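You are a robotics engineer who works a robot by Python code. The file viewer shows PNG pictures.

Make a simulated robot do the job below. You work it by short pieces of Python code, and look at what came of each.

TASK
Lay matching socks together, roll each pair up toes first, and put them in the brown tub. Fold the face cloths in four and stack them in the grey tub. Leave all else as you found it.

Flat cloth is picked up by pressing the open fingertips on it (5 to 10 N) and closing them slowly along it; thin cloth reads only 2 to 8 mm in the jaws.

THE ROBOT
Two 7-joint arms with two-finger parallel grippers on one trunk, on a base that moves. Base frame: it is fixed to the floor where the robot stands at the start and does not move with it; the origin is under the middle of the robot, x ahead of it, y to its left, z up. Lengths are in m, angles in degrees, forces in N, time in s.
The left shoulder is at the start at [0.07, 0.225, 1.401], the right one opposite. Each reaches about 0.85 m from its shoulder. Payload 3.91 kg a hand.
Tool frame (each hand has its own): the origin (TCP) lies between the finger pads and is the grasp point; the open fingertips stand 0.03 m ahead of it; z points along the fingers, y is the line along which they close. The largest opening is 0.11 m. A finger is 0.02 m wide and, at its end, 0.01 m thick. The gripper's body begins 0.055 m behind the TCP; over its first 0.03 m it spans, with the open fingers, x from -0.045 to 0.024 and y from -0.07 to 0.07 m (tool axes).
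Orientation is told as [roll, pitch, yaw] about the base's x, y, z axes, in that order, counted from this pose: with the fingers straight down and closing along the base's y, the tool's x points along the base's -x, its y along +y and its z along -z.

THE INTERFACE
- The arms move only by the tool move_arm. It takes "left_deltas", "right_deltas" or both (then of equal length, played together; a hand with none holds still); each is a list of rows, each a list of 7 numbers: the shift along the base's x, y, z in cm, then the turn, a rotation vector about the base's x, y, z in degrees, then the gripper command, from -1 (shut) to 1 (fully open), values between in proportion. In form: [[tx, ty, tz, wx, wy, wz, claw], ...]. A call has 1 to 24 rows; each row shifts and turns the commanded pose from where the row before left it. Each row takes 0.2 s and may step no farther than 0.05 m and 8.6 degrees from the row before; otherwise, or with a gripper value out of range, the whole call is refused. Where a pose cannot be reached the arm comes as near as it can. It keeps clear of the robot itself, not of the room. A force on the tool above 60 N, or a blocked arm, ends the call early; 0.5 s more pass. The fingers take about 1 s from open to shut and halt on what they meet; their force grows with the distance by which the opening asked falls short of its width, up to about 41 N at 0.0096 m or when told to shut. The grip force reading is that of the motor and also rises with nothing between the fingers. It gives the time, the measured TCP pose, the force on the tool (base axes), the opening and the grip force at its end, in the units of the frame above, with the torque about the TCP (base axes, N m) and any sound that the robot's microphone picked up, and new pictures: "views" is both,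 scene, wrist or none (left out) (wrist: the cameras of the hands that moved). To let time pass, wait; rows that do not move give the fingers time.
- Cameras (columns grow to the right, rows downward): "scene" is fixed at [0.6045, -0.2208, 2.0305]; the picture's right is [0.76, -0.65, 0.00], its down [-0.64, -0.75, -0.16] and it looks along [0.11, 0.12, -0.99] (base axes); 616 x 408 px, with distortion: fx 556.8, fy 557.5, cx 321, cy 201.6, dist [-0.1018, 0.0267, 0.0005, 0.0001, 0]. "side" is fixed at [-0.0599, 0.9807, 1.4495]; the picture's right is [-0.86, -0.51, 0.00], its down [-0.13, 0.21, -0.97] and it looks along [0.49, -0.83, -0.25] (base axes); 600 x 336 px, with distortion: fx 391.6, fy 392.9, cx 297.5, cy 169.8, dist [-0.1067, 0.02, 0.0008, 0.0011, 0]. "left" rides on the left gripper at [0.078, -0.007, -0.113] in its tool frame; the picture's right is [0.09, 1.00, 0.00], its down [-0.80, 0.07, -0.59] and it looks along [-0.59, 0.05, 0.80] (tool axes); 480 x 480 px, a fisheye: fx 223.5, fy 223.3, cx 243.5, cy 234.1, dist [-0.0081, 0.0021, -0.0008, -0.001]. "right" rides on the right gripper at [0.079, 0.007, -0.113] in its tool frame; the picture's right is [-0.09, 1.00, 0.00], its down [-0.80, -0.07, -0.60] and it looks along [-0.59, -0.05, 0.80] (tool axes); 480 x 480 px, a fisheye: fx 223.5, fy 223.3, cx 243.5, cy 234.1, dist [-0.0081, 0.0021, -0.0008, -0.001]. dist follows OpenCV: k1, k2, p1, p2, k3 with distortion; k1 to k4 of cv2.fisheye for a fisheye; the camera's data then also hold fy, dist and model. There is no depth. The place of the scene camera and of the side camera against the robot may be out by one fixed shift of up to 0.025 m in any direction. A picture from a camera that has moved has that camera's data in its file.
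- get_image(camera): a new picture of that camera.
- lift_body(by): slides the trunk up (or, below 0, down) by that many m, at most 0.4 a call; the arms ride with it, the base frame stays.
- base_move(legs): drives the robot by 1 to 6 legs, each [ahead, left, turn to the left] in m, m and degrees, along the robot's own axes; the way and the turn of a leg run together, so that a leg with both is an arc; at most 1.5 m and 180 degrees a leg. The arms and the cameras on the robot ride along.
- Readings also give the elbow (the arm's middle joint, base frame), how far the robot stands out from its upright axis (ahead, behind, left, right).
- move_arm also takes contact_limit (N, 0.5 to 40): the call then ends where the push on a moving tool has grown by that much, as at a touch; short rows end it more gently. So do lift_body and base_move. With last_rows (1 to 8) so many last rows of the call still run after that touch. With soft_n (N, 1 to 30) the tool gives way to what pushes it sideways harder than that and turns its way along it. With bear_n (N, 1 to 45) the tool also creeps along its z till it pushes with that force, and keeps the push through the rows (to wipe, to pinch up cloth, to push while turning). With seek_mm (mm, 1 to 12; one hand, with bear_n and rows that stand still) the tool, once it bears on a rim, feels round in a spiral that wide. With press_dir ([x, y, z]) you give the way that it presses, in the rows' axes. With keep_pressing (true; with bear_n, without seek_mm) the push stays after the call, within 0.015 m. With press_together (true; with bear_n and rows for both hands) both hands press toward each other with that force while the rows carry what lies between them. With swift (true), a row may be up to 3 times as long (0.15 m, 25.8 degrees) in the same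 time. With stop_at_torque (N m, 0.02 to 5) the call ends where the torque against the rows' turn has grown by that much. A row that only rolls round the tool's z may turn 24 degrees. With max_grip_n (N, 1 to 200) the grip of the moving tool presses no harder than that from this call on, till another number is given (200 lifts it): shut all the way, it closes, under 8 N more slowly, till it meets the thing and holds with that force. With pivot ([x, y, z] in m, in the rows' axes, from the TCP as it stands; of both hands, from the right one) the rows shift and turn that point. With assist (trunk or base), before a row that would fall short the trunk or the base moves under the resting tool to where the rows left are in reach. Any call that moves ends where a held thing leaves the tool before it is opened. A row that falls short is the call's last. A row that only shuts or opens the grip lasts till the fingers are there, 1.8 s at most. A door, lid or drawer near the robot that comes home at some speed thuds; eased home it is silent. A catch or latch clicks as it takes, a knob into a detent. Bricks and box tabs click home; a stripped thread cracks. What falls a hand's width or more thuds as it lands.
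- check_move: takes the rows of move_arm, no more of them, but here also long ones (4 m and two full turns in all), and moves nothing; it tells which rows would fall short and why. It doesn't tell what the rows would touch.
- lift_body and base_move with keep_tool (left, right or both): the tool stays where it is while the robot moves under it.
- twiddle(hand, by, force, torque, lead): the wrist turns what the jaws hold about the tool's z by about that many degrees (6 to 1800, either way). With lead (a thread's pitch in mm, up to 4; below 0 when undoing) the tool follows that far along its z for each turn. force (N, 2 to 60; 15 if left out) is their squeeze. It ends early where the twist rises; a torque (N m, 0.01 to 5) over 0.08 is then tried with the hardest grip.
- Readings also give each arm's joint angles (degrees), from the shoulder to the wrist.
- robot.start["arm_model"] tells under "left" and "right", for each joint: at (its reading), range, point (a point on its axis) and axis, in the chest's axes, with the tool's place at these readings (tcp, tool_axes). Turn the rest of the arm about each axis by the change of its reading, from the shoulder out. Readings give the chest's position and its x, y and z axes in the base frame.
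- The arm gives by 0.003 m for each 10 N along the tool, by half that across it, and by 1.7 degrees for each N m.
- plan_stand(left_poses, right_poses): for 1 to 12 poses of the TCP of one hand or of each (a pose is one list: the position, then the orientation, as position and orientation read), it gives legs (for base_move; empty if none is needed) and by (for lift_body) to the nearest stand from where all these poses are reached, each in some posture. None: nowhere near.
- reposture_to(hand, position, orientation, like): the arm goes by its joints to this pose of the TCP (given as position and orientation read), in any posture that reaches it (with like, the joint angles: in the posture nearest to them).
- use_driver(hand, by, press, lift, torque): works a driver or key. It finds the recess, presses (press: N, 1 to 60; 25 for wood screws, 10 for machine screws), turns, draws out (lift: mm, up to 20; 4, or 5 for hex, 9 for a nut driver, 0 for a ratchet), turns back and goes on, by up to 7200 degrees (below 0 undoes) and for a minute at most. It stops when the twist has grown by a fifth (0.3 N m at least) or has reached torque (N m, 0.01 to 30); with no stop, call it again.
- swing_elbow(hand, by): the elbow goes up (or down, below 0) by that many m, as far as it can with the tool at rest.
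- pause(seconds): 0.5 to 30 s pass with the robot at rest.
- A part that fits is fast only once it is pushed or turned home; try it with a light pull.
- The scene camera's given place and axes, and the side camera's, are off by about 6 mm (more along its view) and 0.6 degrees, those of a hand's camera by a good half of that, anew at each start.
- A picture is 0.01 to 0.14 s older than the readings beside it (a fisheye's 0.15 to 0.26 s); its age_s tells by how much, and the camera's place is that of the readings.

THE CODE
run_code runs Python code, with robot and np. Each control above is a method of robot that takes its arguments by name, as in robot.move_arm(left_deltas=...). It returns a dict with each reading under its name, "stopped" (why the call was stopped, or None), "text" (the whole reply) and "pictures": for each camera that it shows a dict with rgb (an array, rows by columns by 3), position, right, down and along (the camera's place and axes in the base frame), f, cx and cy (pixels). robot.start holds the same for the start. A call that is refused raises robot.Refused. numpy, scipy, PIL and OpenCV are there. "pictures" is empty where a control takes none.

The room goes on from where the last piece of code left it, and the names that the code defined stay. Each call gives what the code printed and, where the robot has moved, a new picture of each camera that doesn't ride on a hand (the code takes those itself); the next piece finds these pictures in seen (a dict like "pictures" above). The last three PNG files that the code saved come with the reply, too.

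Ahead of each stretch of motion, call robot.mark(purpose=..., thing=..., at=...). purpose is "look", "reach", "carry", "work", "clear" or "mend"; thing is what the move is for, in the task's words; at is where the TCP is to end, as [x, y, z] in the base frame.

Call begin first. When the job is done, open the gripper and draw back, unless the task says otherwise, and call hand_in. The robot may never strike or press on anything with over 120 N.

Request:
begin()

```text
The code runs in /workdir/runs/start0.
t: 0.0
left_position: [0.5388, 0.1352, 1.3957]
left_orientation: [0.0, 0.0, 0.0]
left_ft_force: [0.0, 0.0, 0.0]
left_wrist_torque: [0.0, 0.0, 0.0]
left_width: 0.1102
left_grip_force: 0.1
left_joint angles: [145.3, 9.3, -137.0, 75.1, -77.4, 60.0, 138.7]
left_elbow: [0.252, 0.26, 1.638]
right_position: [0.4414, -0.2603, 1.3951]
right_orientation: [0.1, 0.1, 0.0]
right_ft_force: [0.0, 0.0, 0.0]
right_wrist_torque: [0.0, 0.0, 0.0]
right_width: 0.1102
right_grip_force: 0.1
right_joint angles: [-17.2, 146.1, 37.3, 102.3, -81.8, 52.4, 134.3]
right_elbow: [0.161, -0.382, 1.641]
trunk travel left (down, up): [-0.896, 0.044]
robot x, y, heading: [-0.0004, -0.0025, -0.3]
stands out: [0.59, 0.26, 0.34, 0.46]
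chest position: [0.0055, -0.001, 1.401]
chest axes: [[1.0, 0.0, -0.004], [0.0, 1.0, 0.0007], [0.004, -0.0007, 1.0]]
at 0 s; pictures: scene, side
```

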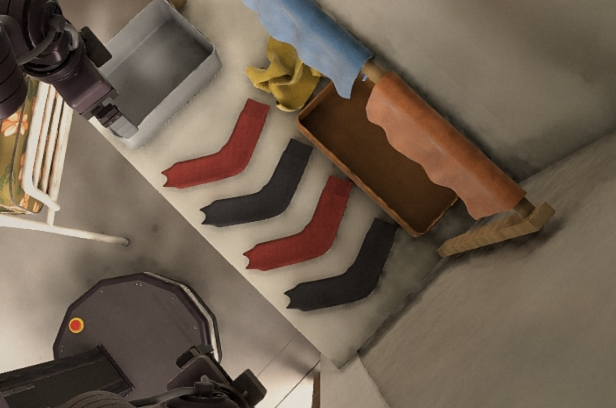

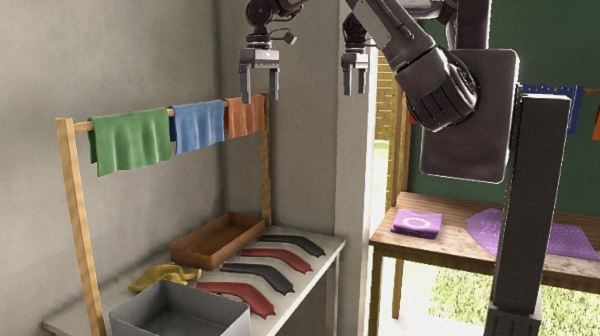

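```python
from PIL import Image
import cv2, json
print(robot.start.keys())
for k,v in robot.start.items():
    if k not in ('pictures','text'): print(k, v)
P={}
for c in ['scene','side','left','right']:
    r=robot.get_image(camera=c)
    p=r['pictures'][c]
    P[c]=p
    print(c,{k:v for k,v in p.items() if k!='rgb'})
def save(name,rgb,s=2):
    im=Image.fromarray(np.asarray(rgb).astype(np.uint8))
    im=im.resize((int(im.width*s),int(im.height*s)),Image.LANCZOS)
    im.save(name)
save('scene.png',P['scene']['rgb'],2.5)
save('side.png',P['side']['rgb'],2.5)
save('lr.png',np.hstack([P['left']['rgb'],P['right']['rgb']]),1.8)
```

```text
dict_keys(['stopped', 'text', 't', 'left_position', 'left_orientation', 'left_ft_force', 'left_wrist_torque', 'left_width', 'left_grip_force', 'left_joint angles', 'left_elbow', 'right_position', 'right_orientation', 'right_ft_force', 'right_wrist_torque', 'right_width', 'right_grip_force', 'right_joint angles', 'right_elbow', 'trunk travel left (down, up)', 'robot x, y, heading', 'stands out', 'chest position', 'chest axes', 'pictures', 'arm_model'])
stopped None
t 0.0
left_position [0.5388, 0.1352, 1.3957]
left_orientation [0.0, 0.0, 0.0]
left_ft_force [0.0, 0.0, 0.0]
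left_wrist_torque [0.0, 0.0, 0.0]
left_width 0.1102
left_grip_force 0.1
left_joint angles [145.3, 9.3, -137.0, 75.1, -77.4, 60.0, 138.7]
left_elbow [0.252, 0.26, 1.638]
right_position [0.4414, -0.2603, 1.3951]
right_orientation [0.1, 0.1, 0.0]
right_ft_force [0.0, 0.0, 0.0]
right_wrist_torque [0.0, 0.0, 0.0]
right_width 0.1102
right_grip_force 0.1
right_joint angles [-17.2, 146.1, 37.3, 102.3, -81.8, 52.4, 134.3]
right_elbow [0.161, -0.382, 1.641]
trunk travel left (down, up) [-0.896, 0.044]
robot x, y, heading [-0.0004, -0.0025, -0.3]
stands out [0.59, 0.26, 0.34, 0.46]
chest position [0.0055, -0.001, 1.401]
chest axes [[1.0, 0.0, -0.004], [0.0, 1.0, 0.0007], [0.004, -0.0007, 1.0]]
arm_model {'left': {'at': [145.26, 9.33, -137.0, 75.06, -77.39, 60.01, 138.66], 'range': [[-66.0, 170.0], [-23.0, 147.0], [-147.0, 147.0], [2.0, 144.0], [-84.0, 84.0], [-115.0, 115.0], [-172.0, 172.0]], 'point': [[0.0645, 0.156, 0.0003], [0.0645, 0.226, 0.0003], [0.1148, 0.2406, 0.0735], [0.2455, 0.2613, 0.2377], [0.4772, 0.0946, 0.226], [0.5263, 0.1374, 0.1888], [0.5267, 0.1373, 0.1338]], 'axis': [[0.0, -1.0, 0.0007], [-0.824, 0.0004, 0.5666], [-0.5591, -0.1627, -0.813], [0.4948, 0.7214, -0.4846], [-0.3686, -0.3308, -0.8687], [-0.66, 0.7512, -0.006], [-0.0079, 0.0011, 1.0]], 'slides': [False, False, False, False, False, False, False], 'tcp': [0.5278, 0.1372, -0.0012], 'tool_axes': [[-1.0, 0.0006, -0.0079], [0.0006, 1.0, -0.0011], [0.0079, -0.0011, -1.0]]}, 'right': {'at': [-17.18, 146.14, 37.26, 102.35, -81.8, 52.43, 134.25], 'range': [[-66.0, 170.0], [-23.0, 147.0], [-147.0, 147.0], [2.0, 144.0], [-84.0, 84.0], [-115.0, 115.0], [-172.0, 172.0]], 'point': [[0.0645, -0.154, 0.0006], [0.0645, -0.224, 0.0006], [0.0863, -0.2741, 0.0721], [0.1543, -0.3809, 0.2408], [0.3873, -0.2157, 0.2334], [0.4291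, -0.2583, 0.188], [0.4295, -0.2583, 0.133]], 'axis': [[0.0, -1.0, 0.0007], [-0.9565, 0.0002, 0.2916], [0.2422, -0.5566, 0.7947], [-0.4498, 0.6613, 0.6002], [0.4204, -0.4362, 0.7956], [0.7158, 0.6983, 0.0046], [0.0067, -0.0003, -1.0]], 'slides': [False, False, False, False, False, False, False], 'tcp': [0.4304, -0.2584, -0.002], 'tool_axes': [[-1.0, -0.0007, -0.0067], [-0.0007, 1.0, -0.0003], [0.0067, -0.0003, -1.0]]}}
scene {'position': array([ 0.6045, -0.2208,  2.0305]), 'right': array([ 0.7639, -0.6453,  0.    ]), 'down': array([-0.6367, -0.7537, -0.1631]), 'along': array([ 0.1053,  0.1246, -0.9866]), 'f': 556.8, 'cx': 321.0, 'cy': 201.6, 'fy': 557.5, 'dist': array([-1.018e-01,  2.670e-02,  5.000e-04,  1.000e-04,  0.000e+00]), 'model': 'radial', 'age_s': 0.019}
side {'position': array([-0.0599,  0.9807,  1.4495]), 'right': array([-0.8601, -0.5101,  0.    ]), 'down': array([-0.1267,  0.2136, -0.9687]), 'along': array([ 0.4941, -0.8332, -0.2483]), 'f': 391.6, 'cx': 297.5, 'cy': 169.8, 'fy': 392.9, 'dist': array([-0.1067,  0.02  ,  0.0008,  0.0011,  0.    ]), 'model': 'radial', 'age_s': 0.02}
left {'position': array([0.4601, 0.1282, 1.5097]), 'right': array([-0.0875,  0.9962,  0.0016]), 'down': array([0.8002, 0.0694, 0.5957]), 'along': array([ 0.5933,  0.0534, -0.8032]), 'f': 223.5, 'cx': 243.5, 'cy': 234.1, 'fy': 223.3, 'dist': array([-0.0081,  0.0021, -0.0008, -0.001 ]), 'model': 'fisheye', 'age_s': 0.213}
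right {'position': array([ 0.3627, -0.2532,  1.5089]), 'right': array([0.0872, 0.9962, 0.0026]), 'down': array([ 0.8009, -0.0717,  0.5945]), 'along': array([ 0.5924, -0.0497, -0.8041]), 'f': 223.5, 'cx': 243.5, 'cy': 234.1, 'fy': 223.3, 'dist': array([-0.0081,  0.0021, -0.0008, -0.001 ]), 'model': 'fisheye', 'age_s': 0.243}
at 0 s; pictures: scene.png, side.png, lr.png
```

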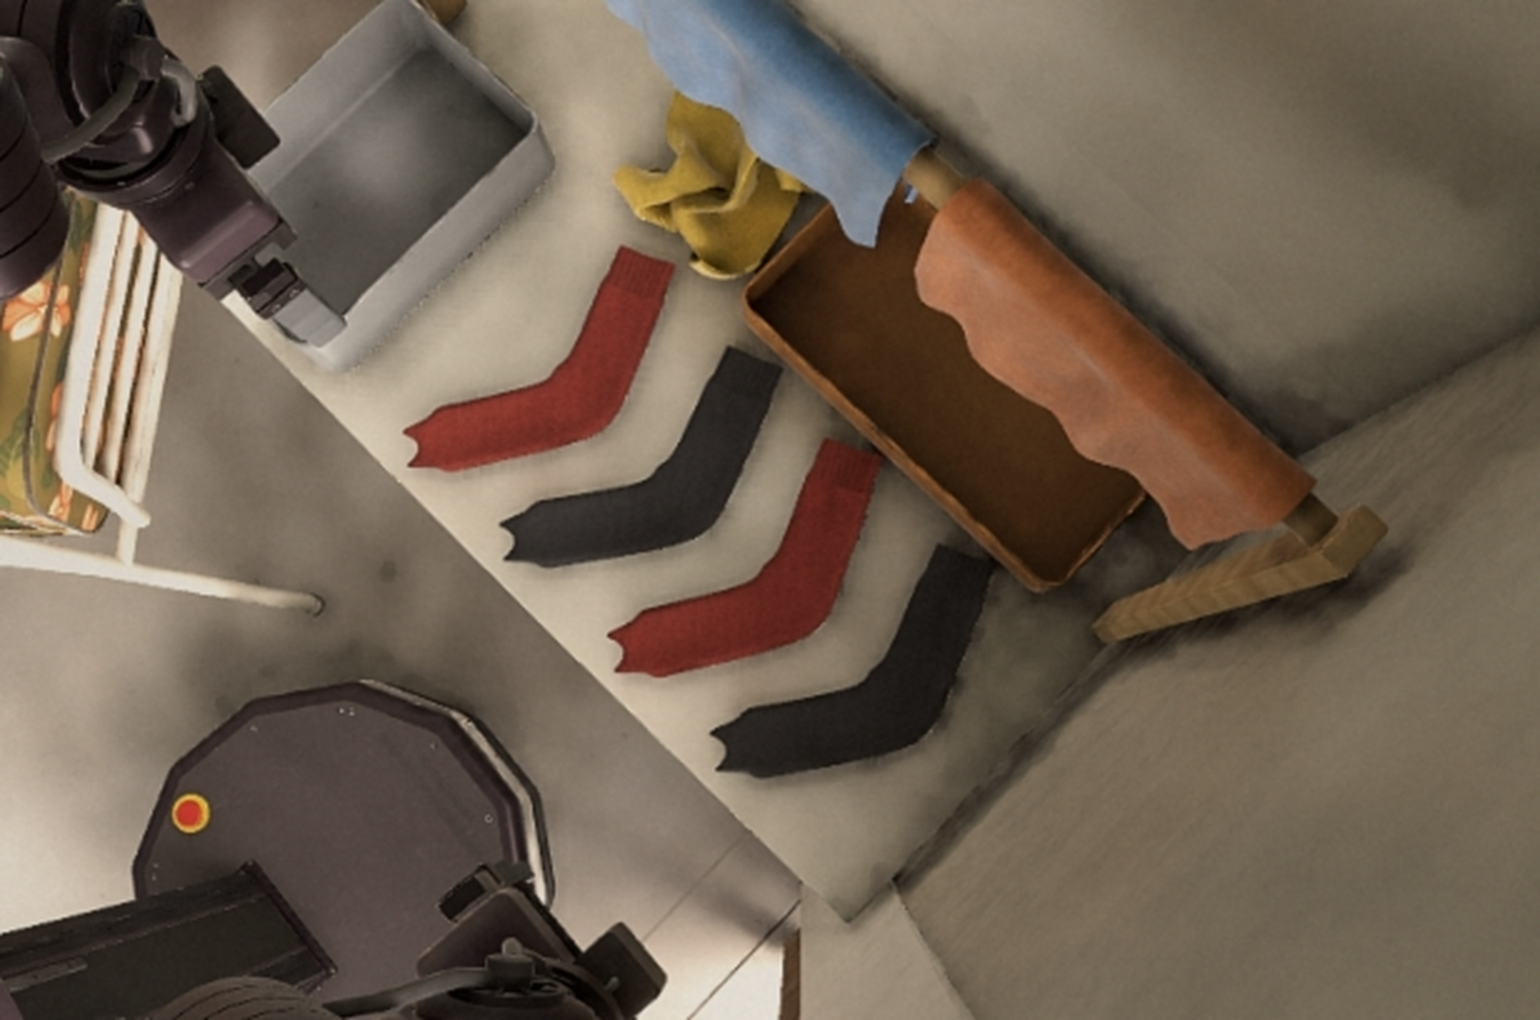

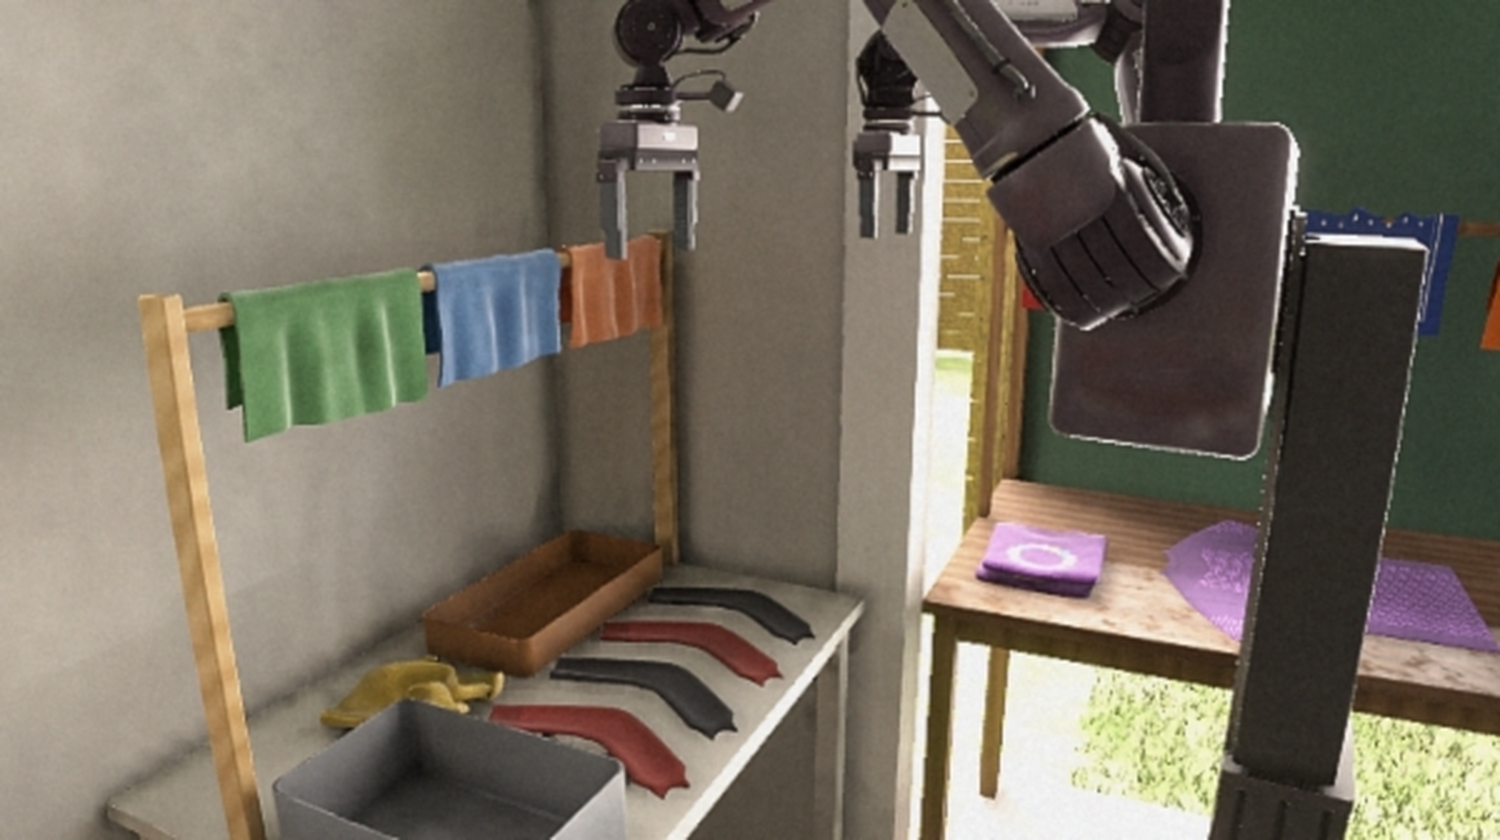

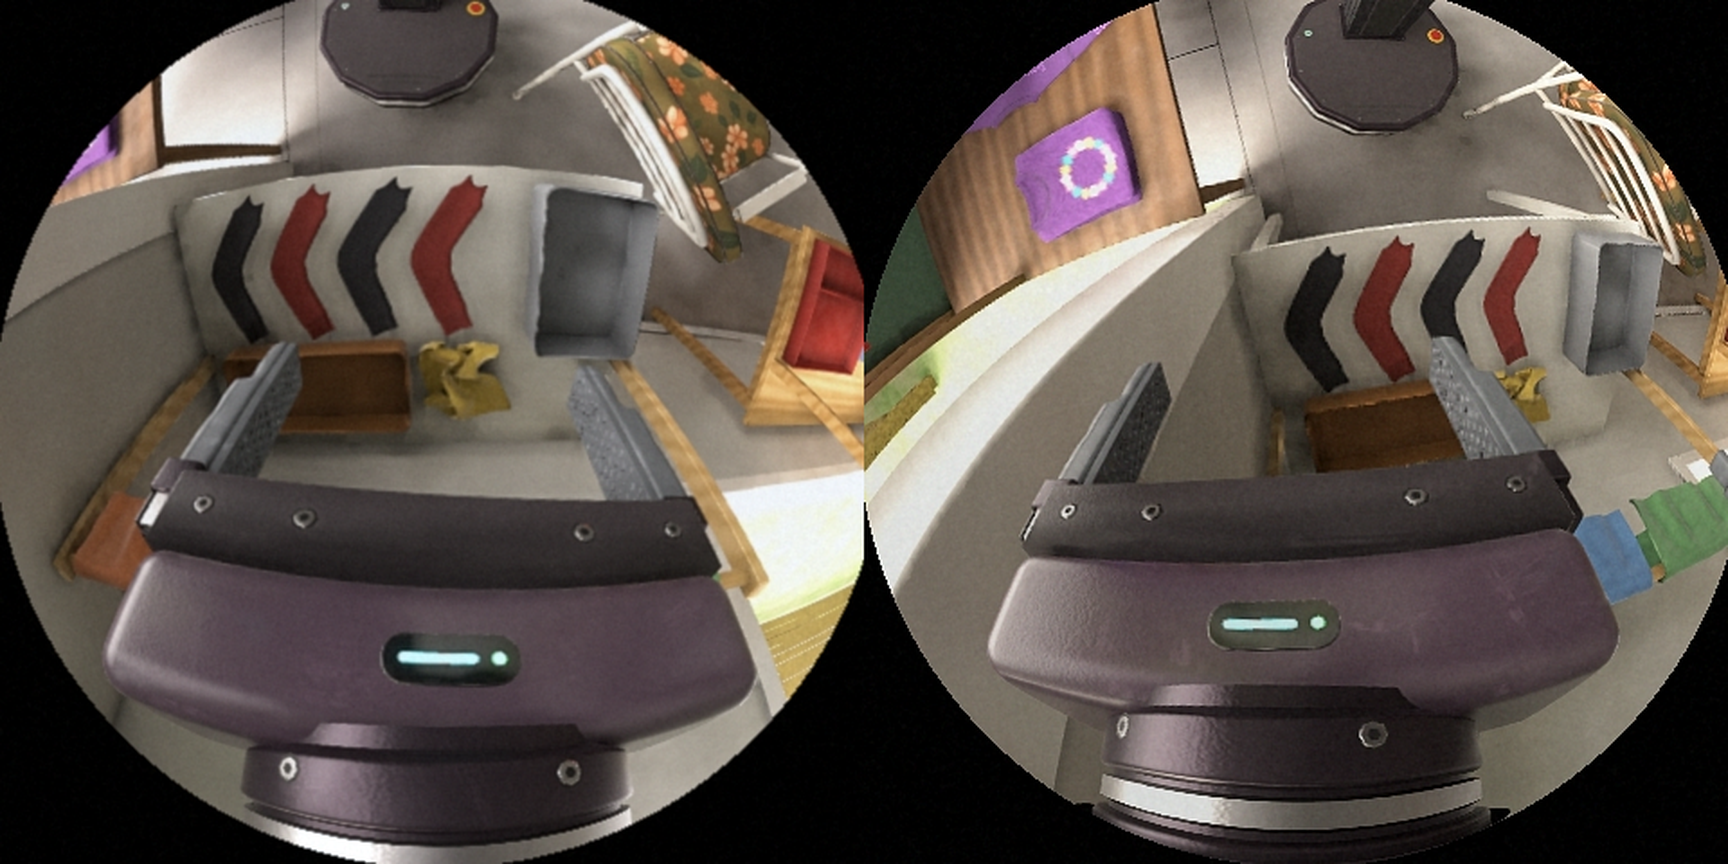

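```python
def K(p): return np.array([[p['f'],0,p['cx']],[0,p['fy'],p['cy']],[0,0,1.]])
def Rm(p): return np.array([p['right'],p['down'],p['along']],float)
def ray(p,uv):
    uv=np.array(uv,float).reshape(-1,1,2)
    if p['model']=='fisheye': n=cv2.fisheye.undistortPoints(uv,K(p),np.array(p['dist'],float))
    else: n=cv2.undistortPointsIter(uv,K(p),np.array(p['dist'],float),None,None,(3,50,1e-9))
    n=n.reshape(-1,2); d=np.c_[n,np.ones(len(n))]@Rm(p)
    return d/np.linalg.norm(d,axis=1,keepdims=True)
def proj(p,X):
    X=np.array(X,float).reshape(-1,3); c=(X-np.array(p['position']))@Rm(p).T
    if p['model']=='fisheye':
        r=np.hypot(c[:,0],c[:,1])+1e-12; th=np.arctan2(r,c[:,2]); k=p['dist']
        td=th*(1+k[0]*th**2+k[1]*th**4+k[2]*th**6+k[3]*th**8)
        return np.c_[p['f']*td*c[:,0]/r+p['cx'],p['fy']*td*c[:,1]/r+p['cy']]
    u,_=cv2.projectPoints(c.reshape(-1,1,3),np.zeros(3),np.zeros(3),K(p),np.array(p['dist'],float))
    return u.reshape(-1,2)
def onz(p,uv,z):
    d=ray(p,uv); o=np.array(p['position']); t=(z-o[2])/d[:,2]
    return o+d*t[:,None]
def tri(obs):
    A=np.zeros((3,3));b=np.zeros(3)
    for p,uv in obs:
        d=ray(p,uv)[0]; M=np.eye(3)-np.outer(d,d); A+=M; b+=M@np.array(p['position'])
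    X=np.linalg.solve(A,b)
    return X,[np.round(proj(p,X)[0]-np.array(uv),1) for p,uv in obs]
def crop(p,box,s=4,name=None):
    x0,y0,x1,y1=box
    im=Image.fromarray(np.asarray(p['rgb']).astype(np.uint8)).crop(box).resize((int((x1-x0)*s),int((y1-y0)*s)),Image.BICUBIC)
    if name: im.save(name)
    return im
np.set_printoptions(precision=4,suppress=True,linewidth=160)
P0=dict(P)
crop(P['side'],(20,70,370,336),4.5,'a.png')
crop(P['left'],(80,70,400,290),5,'b.png')
crop(P['scene'],(200,0,400,140),7,'c.png')
```

```text
at 0 s; pictures: a.png, b.png, c.png
```

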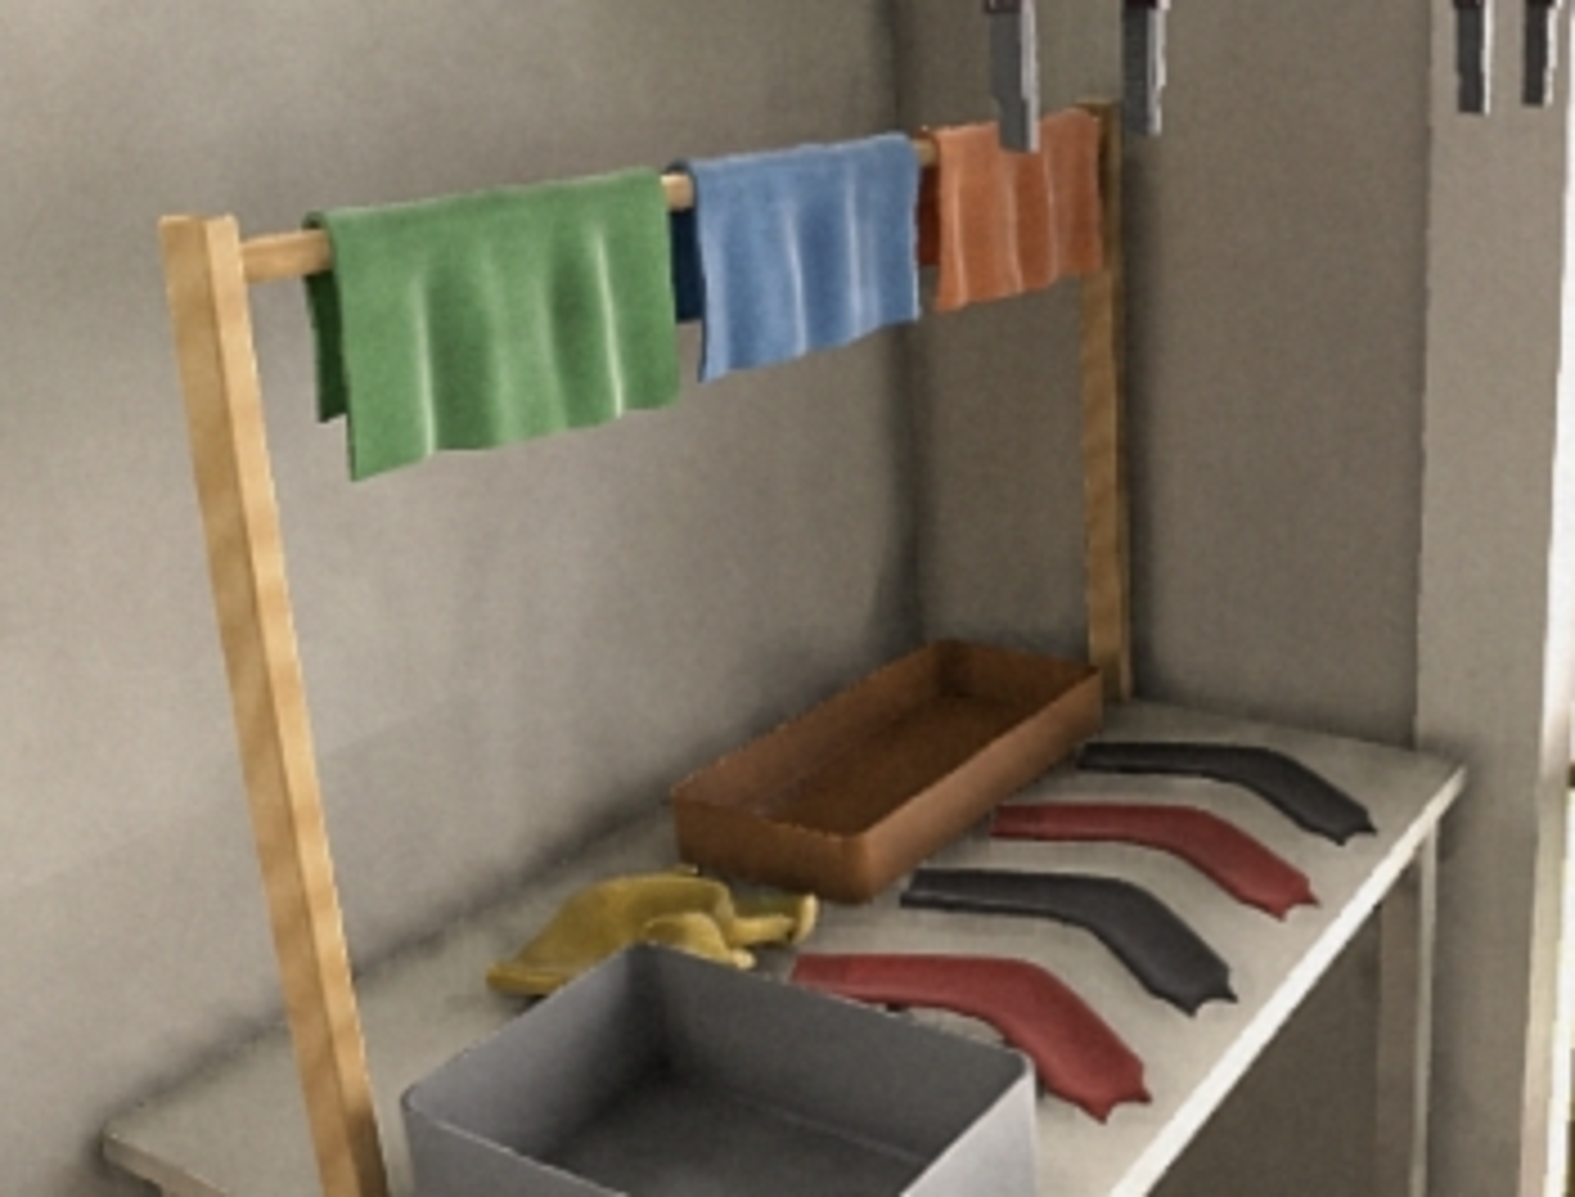

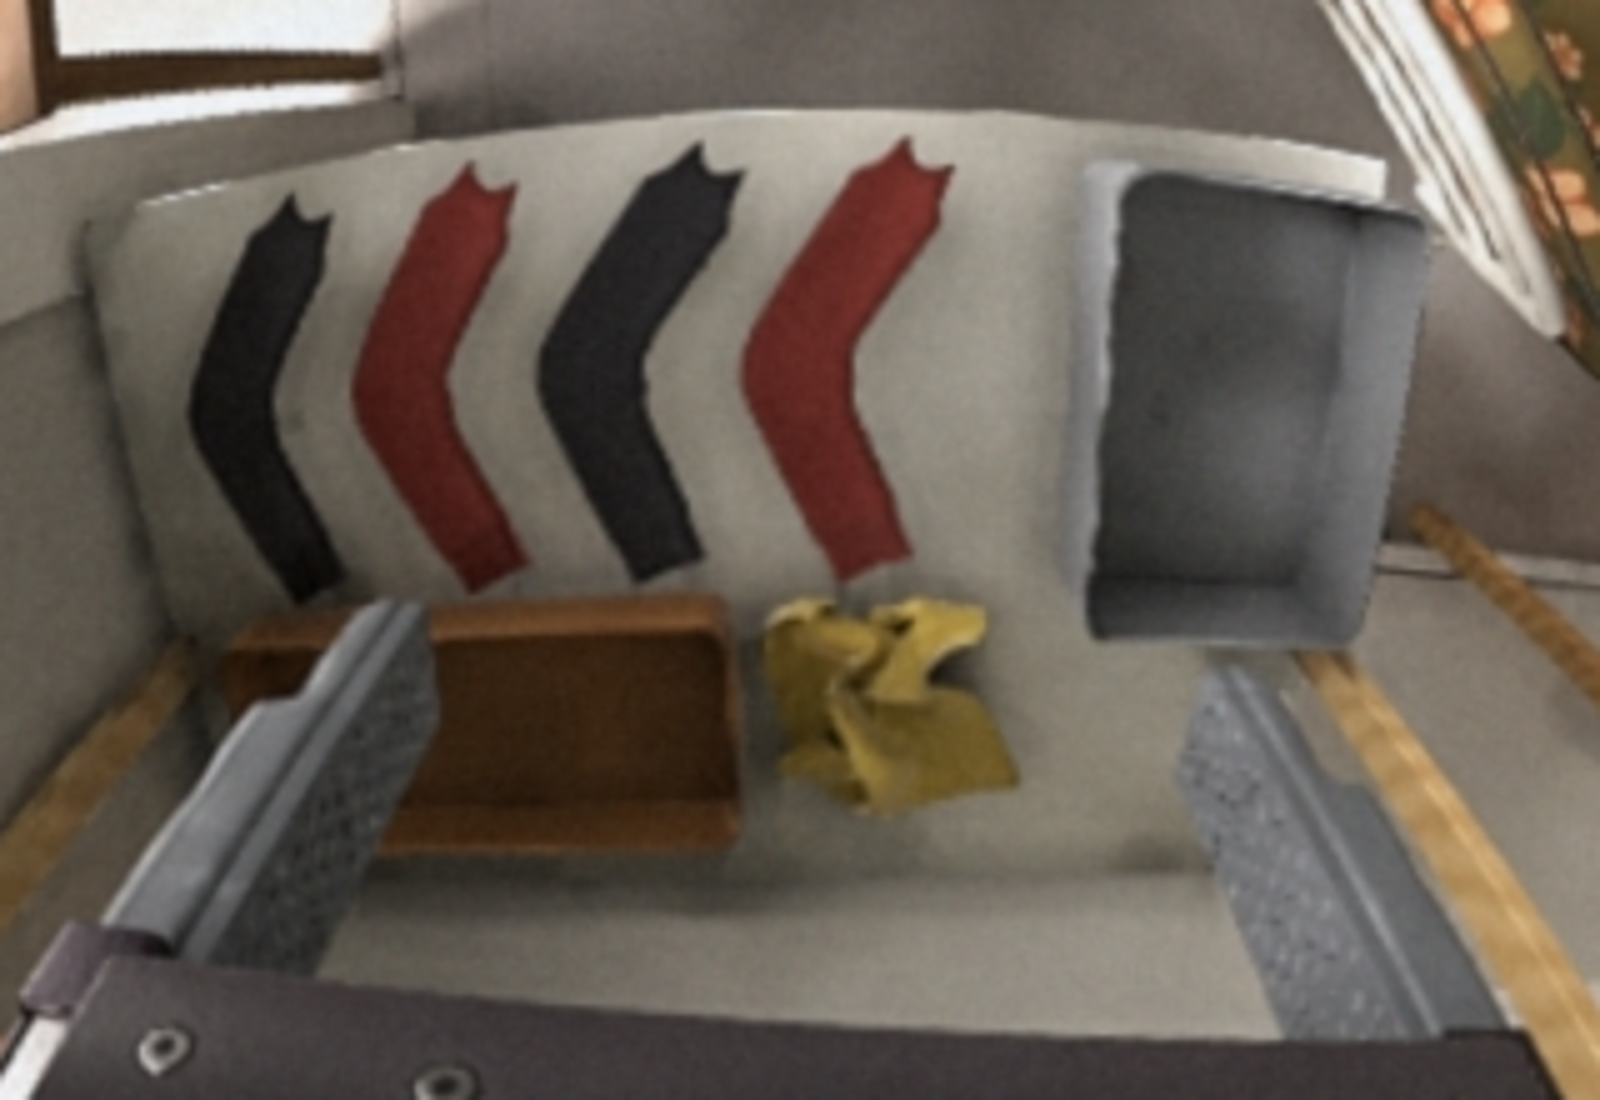

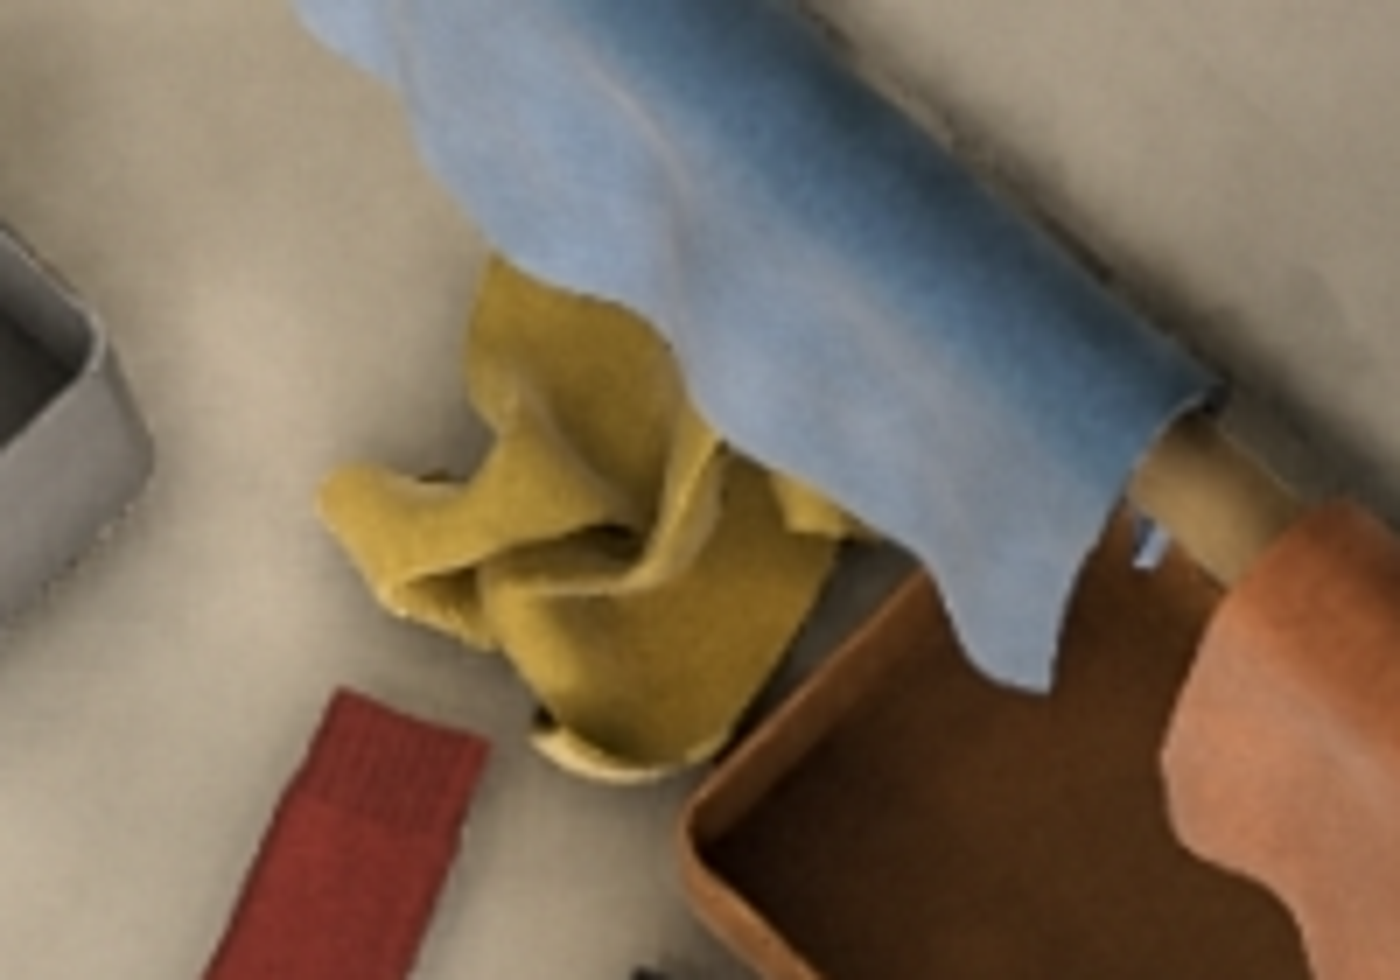

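```python
S=lambda x,y:(P0['scene'],((x+.5)/2.5-.5,(y+.5)/2.5-.5))
Lc=lambda x,y:(P0['left'],(80+(x+.5)/5-.5,70+(y+.5)/5-.5))
D=lambda x,y:(P0['side'],(20+(x+.5)/4.5-.5,70+(y+.5)/4.5-.5))
Rc=lambda x,y:(P0['right'],((x+.5)/1.8-.5-480,(y+.5)/1.8-.5))
pts={
'r1 toeL':[S(403,432),Lc(953,167),D(1103,1121)],
'r1 toeR':[S(408,466),Lc(907,137),D(1151,1099)],
'r1 cuffL':[S(622,245),Lc(912,553),D(792,978)],
'r1 cuffR':[S(676,265),Lc(843,583),D(797,955)],
'b1 toeL':[S(500,524),Lc(745,171),D(1195,1016)],
'b1 toeR':[S(505,560),Lc(699,143),D(1238,999)],
'r2 toeL':[S(608,634),Lc(517,183),D(1283,920)],
'r2 toeR':[S(614,671),Lc(470,161),D(1320,903)],
'b2 toeL':[S(710,732),Lc(331,214),D(1342,845)],
'b2 toeR':[S(716,770),Lc(292,194),D(1378,830)],
'brown NL rim':[S(745,295),Lc(730,632),D(862,836)],
'brown NR rim':[S(1045,588),Lc(228,655),D(1100,668)],
'brown FL rim':[Lc(740,848),D(674,795)],
'grey FR rim':[S(537,120),Lc(1092,635),D(645,945)],
'grey FL rim':[S(388,-5),Lc(1358,645),D(405,1100)],
'grey NR rim':[Lc(1125,175),D(1030,1055)],
'post R top':[S(1368,525),D(1100,103)],
'orange R top':[S(1313,482),D(1090,110)],
'orange L top':[S(975,180),D(930,127)],
'blue R top':[S(935,143),D(905,133)],
'blue R bot':[S(875,246),D(918,318)],
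'orange R bot':[S(1190,548),D(1103,270)],
'table NR':[S(848,922),D(1465,768)],
}
for k,o in pts.items():
    X,e=tri(o); print(k,X,e)
```

```text
r1 toeL [0.4938 0.2213 0.7845] [array([-0.3,  3.3]), array([1.9, 2.4]), array([ 0.9, -0.2])]
r1 toeR [0.4781 0.1911 0.7886] [array([-0.3,  3.5]), array([2.2, 2.6]), array([ 0.9, -0.3])]
r1 cuffL [0.7578 0.2235 0.8007] [array([-0.6,  3.8]), array([1.2, 2.2]), array([-0.1,  0.2])]
r1 cuffR [0.7898 0.1813 0.7876] [array([0.4, 2.3]), array([1.8, 1.9]), array([1.2, 0.2])]
b1 toeL [0.5088 0.0942 0.7862] [array([-0.5,  4. ]), array([2.1, 2.3]), array([ 0.3, -0.5])]
b1 toeR [0.4921 0.065  0.7894] [array([-0.7,  4. ]), array([2.2, 2.3]), array([ 0.3, -0.5])]
r2 toeL [ 0.5206 -0.0475  0.7887] [array([-0.8,  4.6]), array([2.5, 2.4]), array([ 0.3, -0.7])]
r2 toeR [ 0.5047 -0.0769  0.7937] [array([-0.7,  4.5]), array([2.6, 2.3]), array([ 0.4, -0.8])]
b2 toeL [ 0.5358 -0.1727  0.7926] [array([-0.7,  4.5]), array([2.8, 2.2]), array([ 0.6, -0.9])]
b2 toeR [ 0.5187 -0.2006  0.7975] [array([-1.1,  4.2]), array([2.2, 2. ]), array([ 0.2, -0.7])]
brown NL rim [0.8054 0.1013 0.8445] [array([-1.2,  3.9]), array([0.5, 1.6]), array([-1.,  0.])]
brown NR rim [ 0.8373 -0.264   0.852 ] [array([-0.1,  2.7]), array([1.7, 1.4]), array([ 0.6, -0.3])]
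brown FL rim [0.989  0.1155 0.8366] [array([0.2, 0.5]), array([0.5, 0.3])]
grey FR rim [0.7663 0.3365 0.8789] [array([0.2, 2.8]), array([1.2, 1.5]), array([-0.1,  0.1])]
grey FL rim [0.7422 0.5251 0.8826] [array([1. , 0.6]), array([0.8, 0.2]), array([0.3, 0. ])]
grey NR rim [0.4781 0.3017 0.8807] [array([1.1, 2.3]), array([2.9, 0.4])]
post R top [ 0.8782 -0.3266  1.3615] [array([-1.1,  3.8]), array([-1.2, -0.3])]
orange R top [ 0.8703 -0.295   1.3581] [array([-1.8,  6.2]), array([-1.9, -0.5])]
orange L top [ 0.8503 -0.0656  1.3573] [array([-0.4,  2.2]), array([-0.8, -0.3])]
blue R top [ 0.8493 -0.0361  1.3546] [array([-0.3,  1.9]), array([-0.7, -0.3])]
blue R bot [ 0.8292 -0.0232  1.2158] [array([ 0.1, -0.2]), array([0.1, 0. ])]
orange R bot [ 0.8477 -0.2875  1.2172] [array([-0.5,  1.7]), array([-0.6, -0.1])]
table NR [ 0.5244 -0.3729  0.78  ] [array([-1. ,  2.4]), array([-1.4,  0.1])]
at 0 s; pictures: none, as the robot has not moved
```

```python
crop(P0['right'],(190,100,470,350),5,'a.png')
crop(P0['side'],(220,20,390,120),8,'b.png')
crop(P0['scene'],(70,70,430,330),4,'c.png')
```

```text
at 0 s; pictures: a.png, b.png, c.png
```

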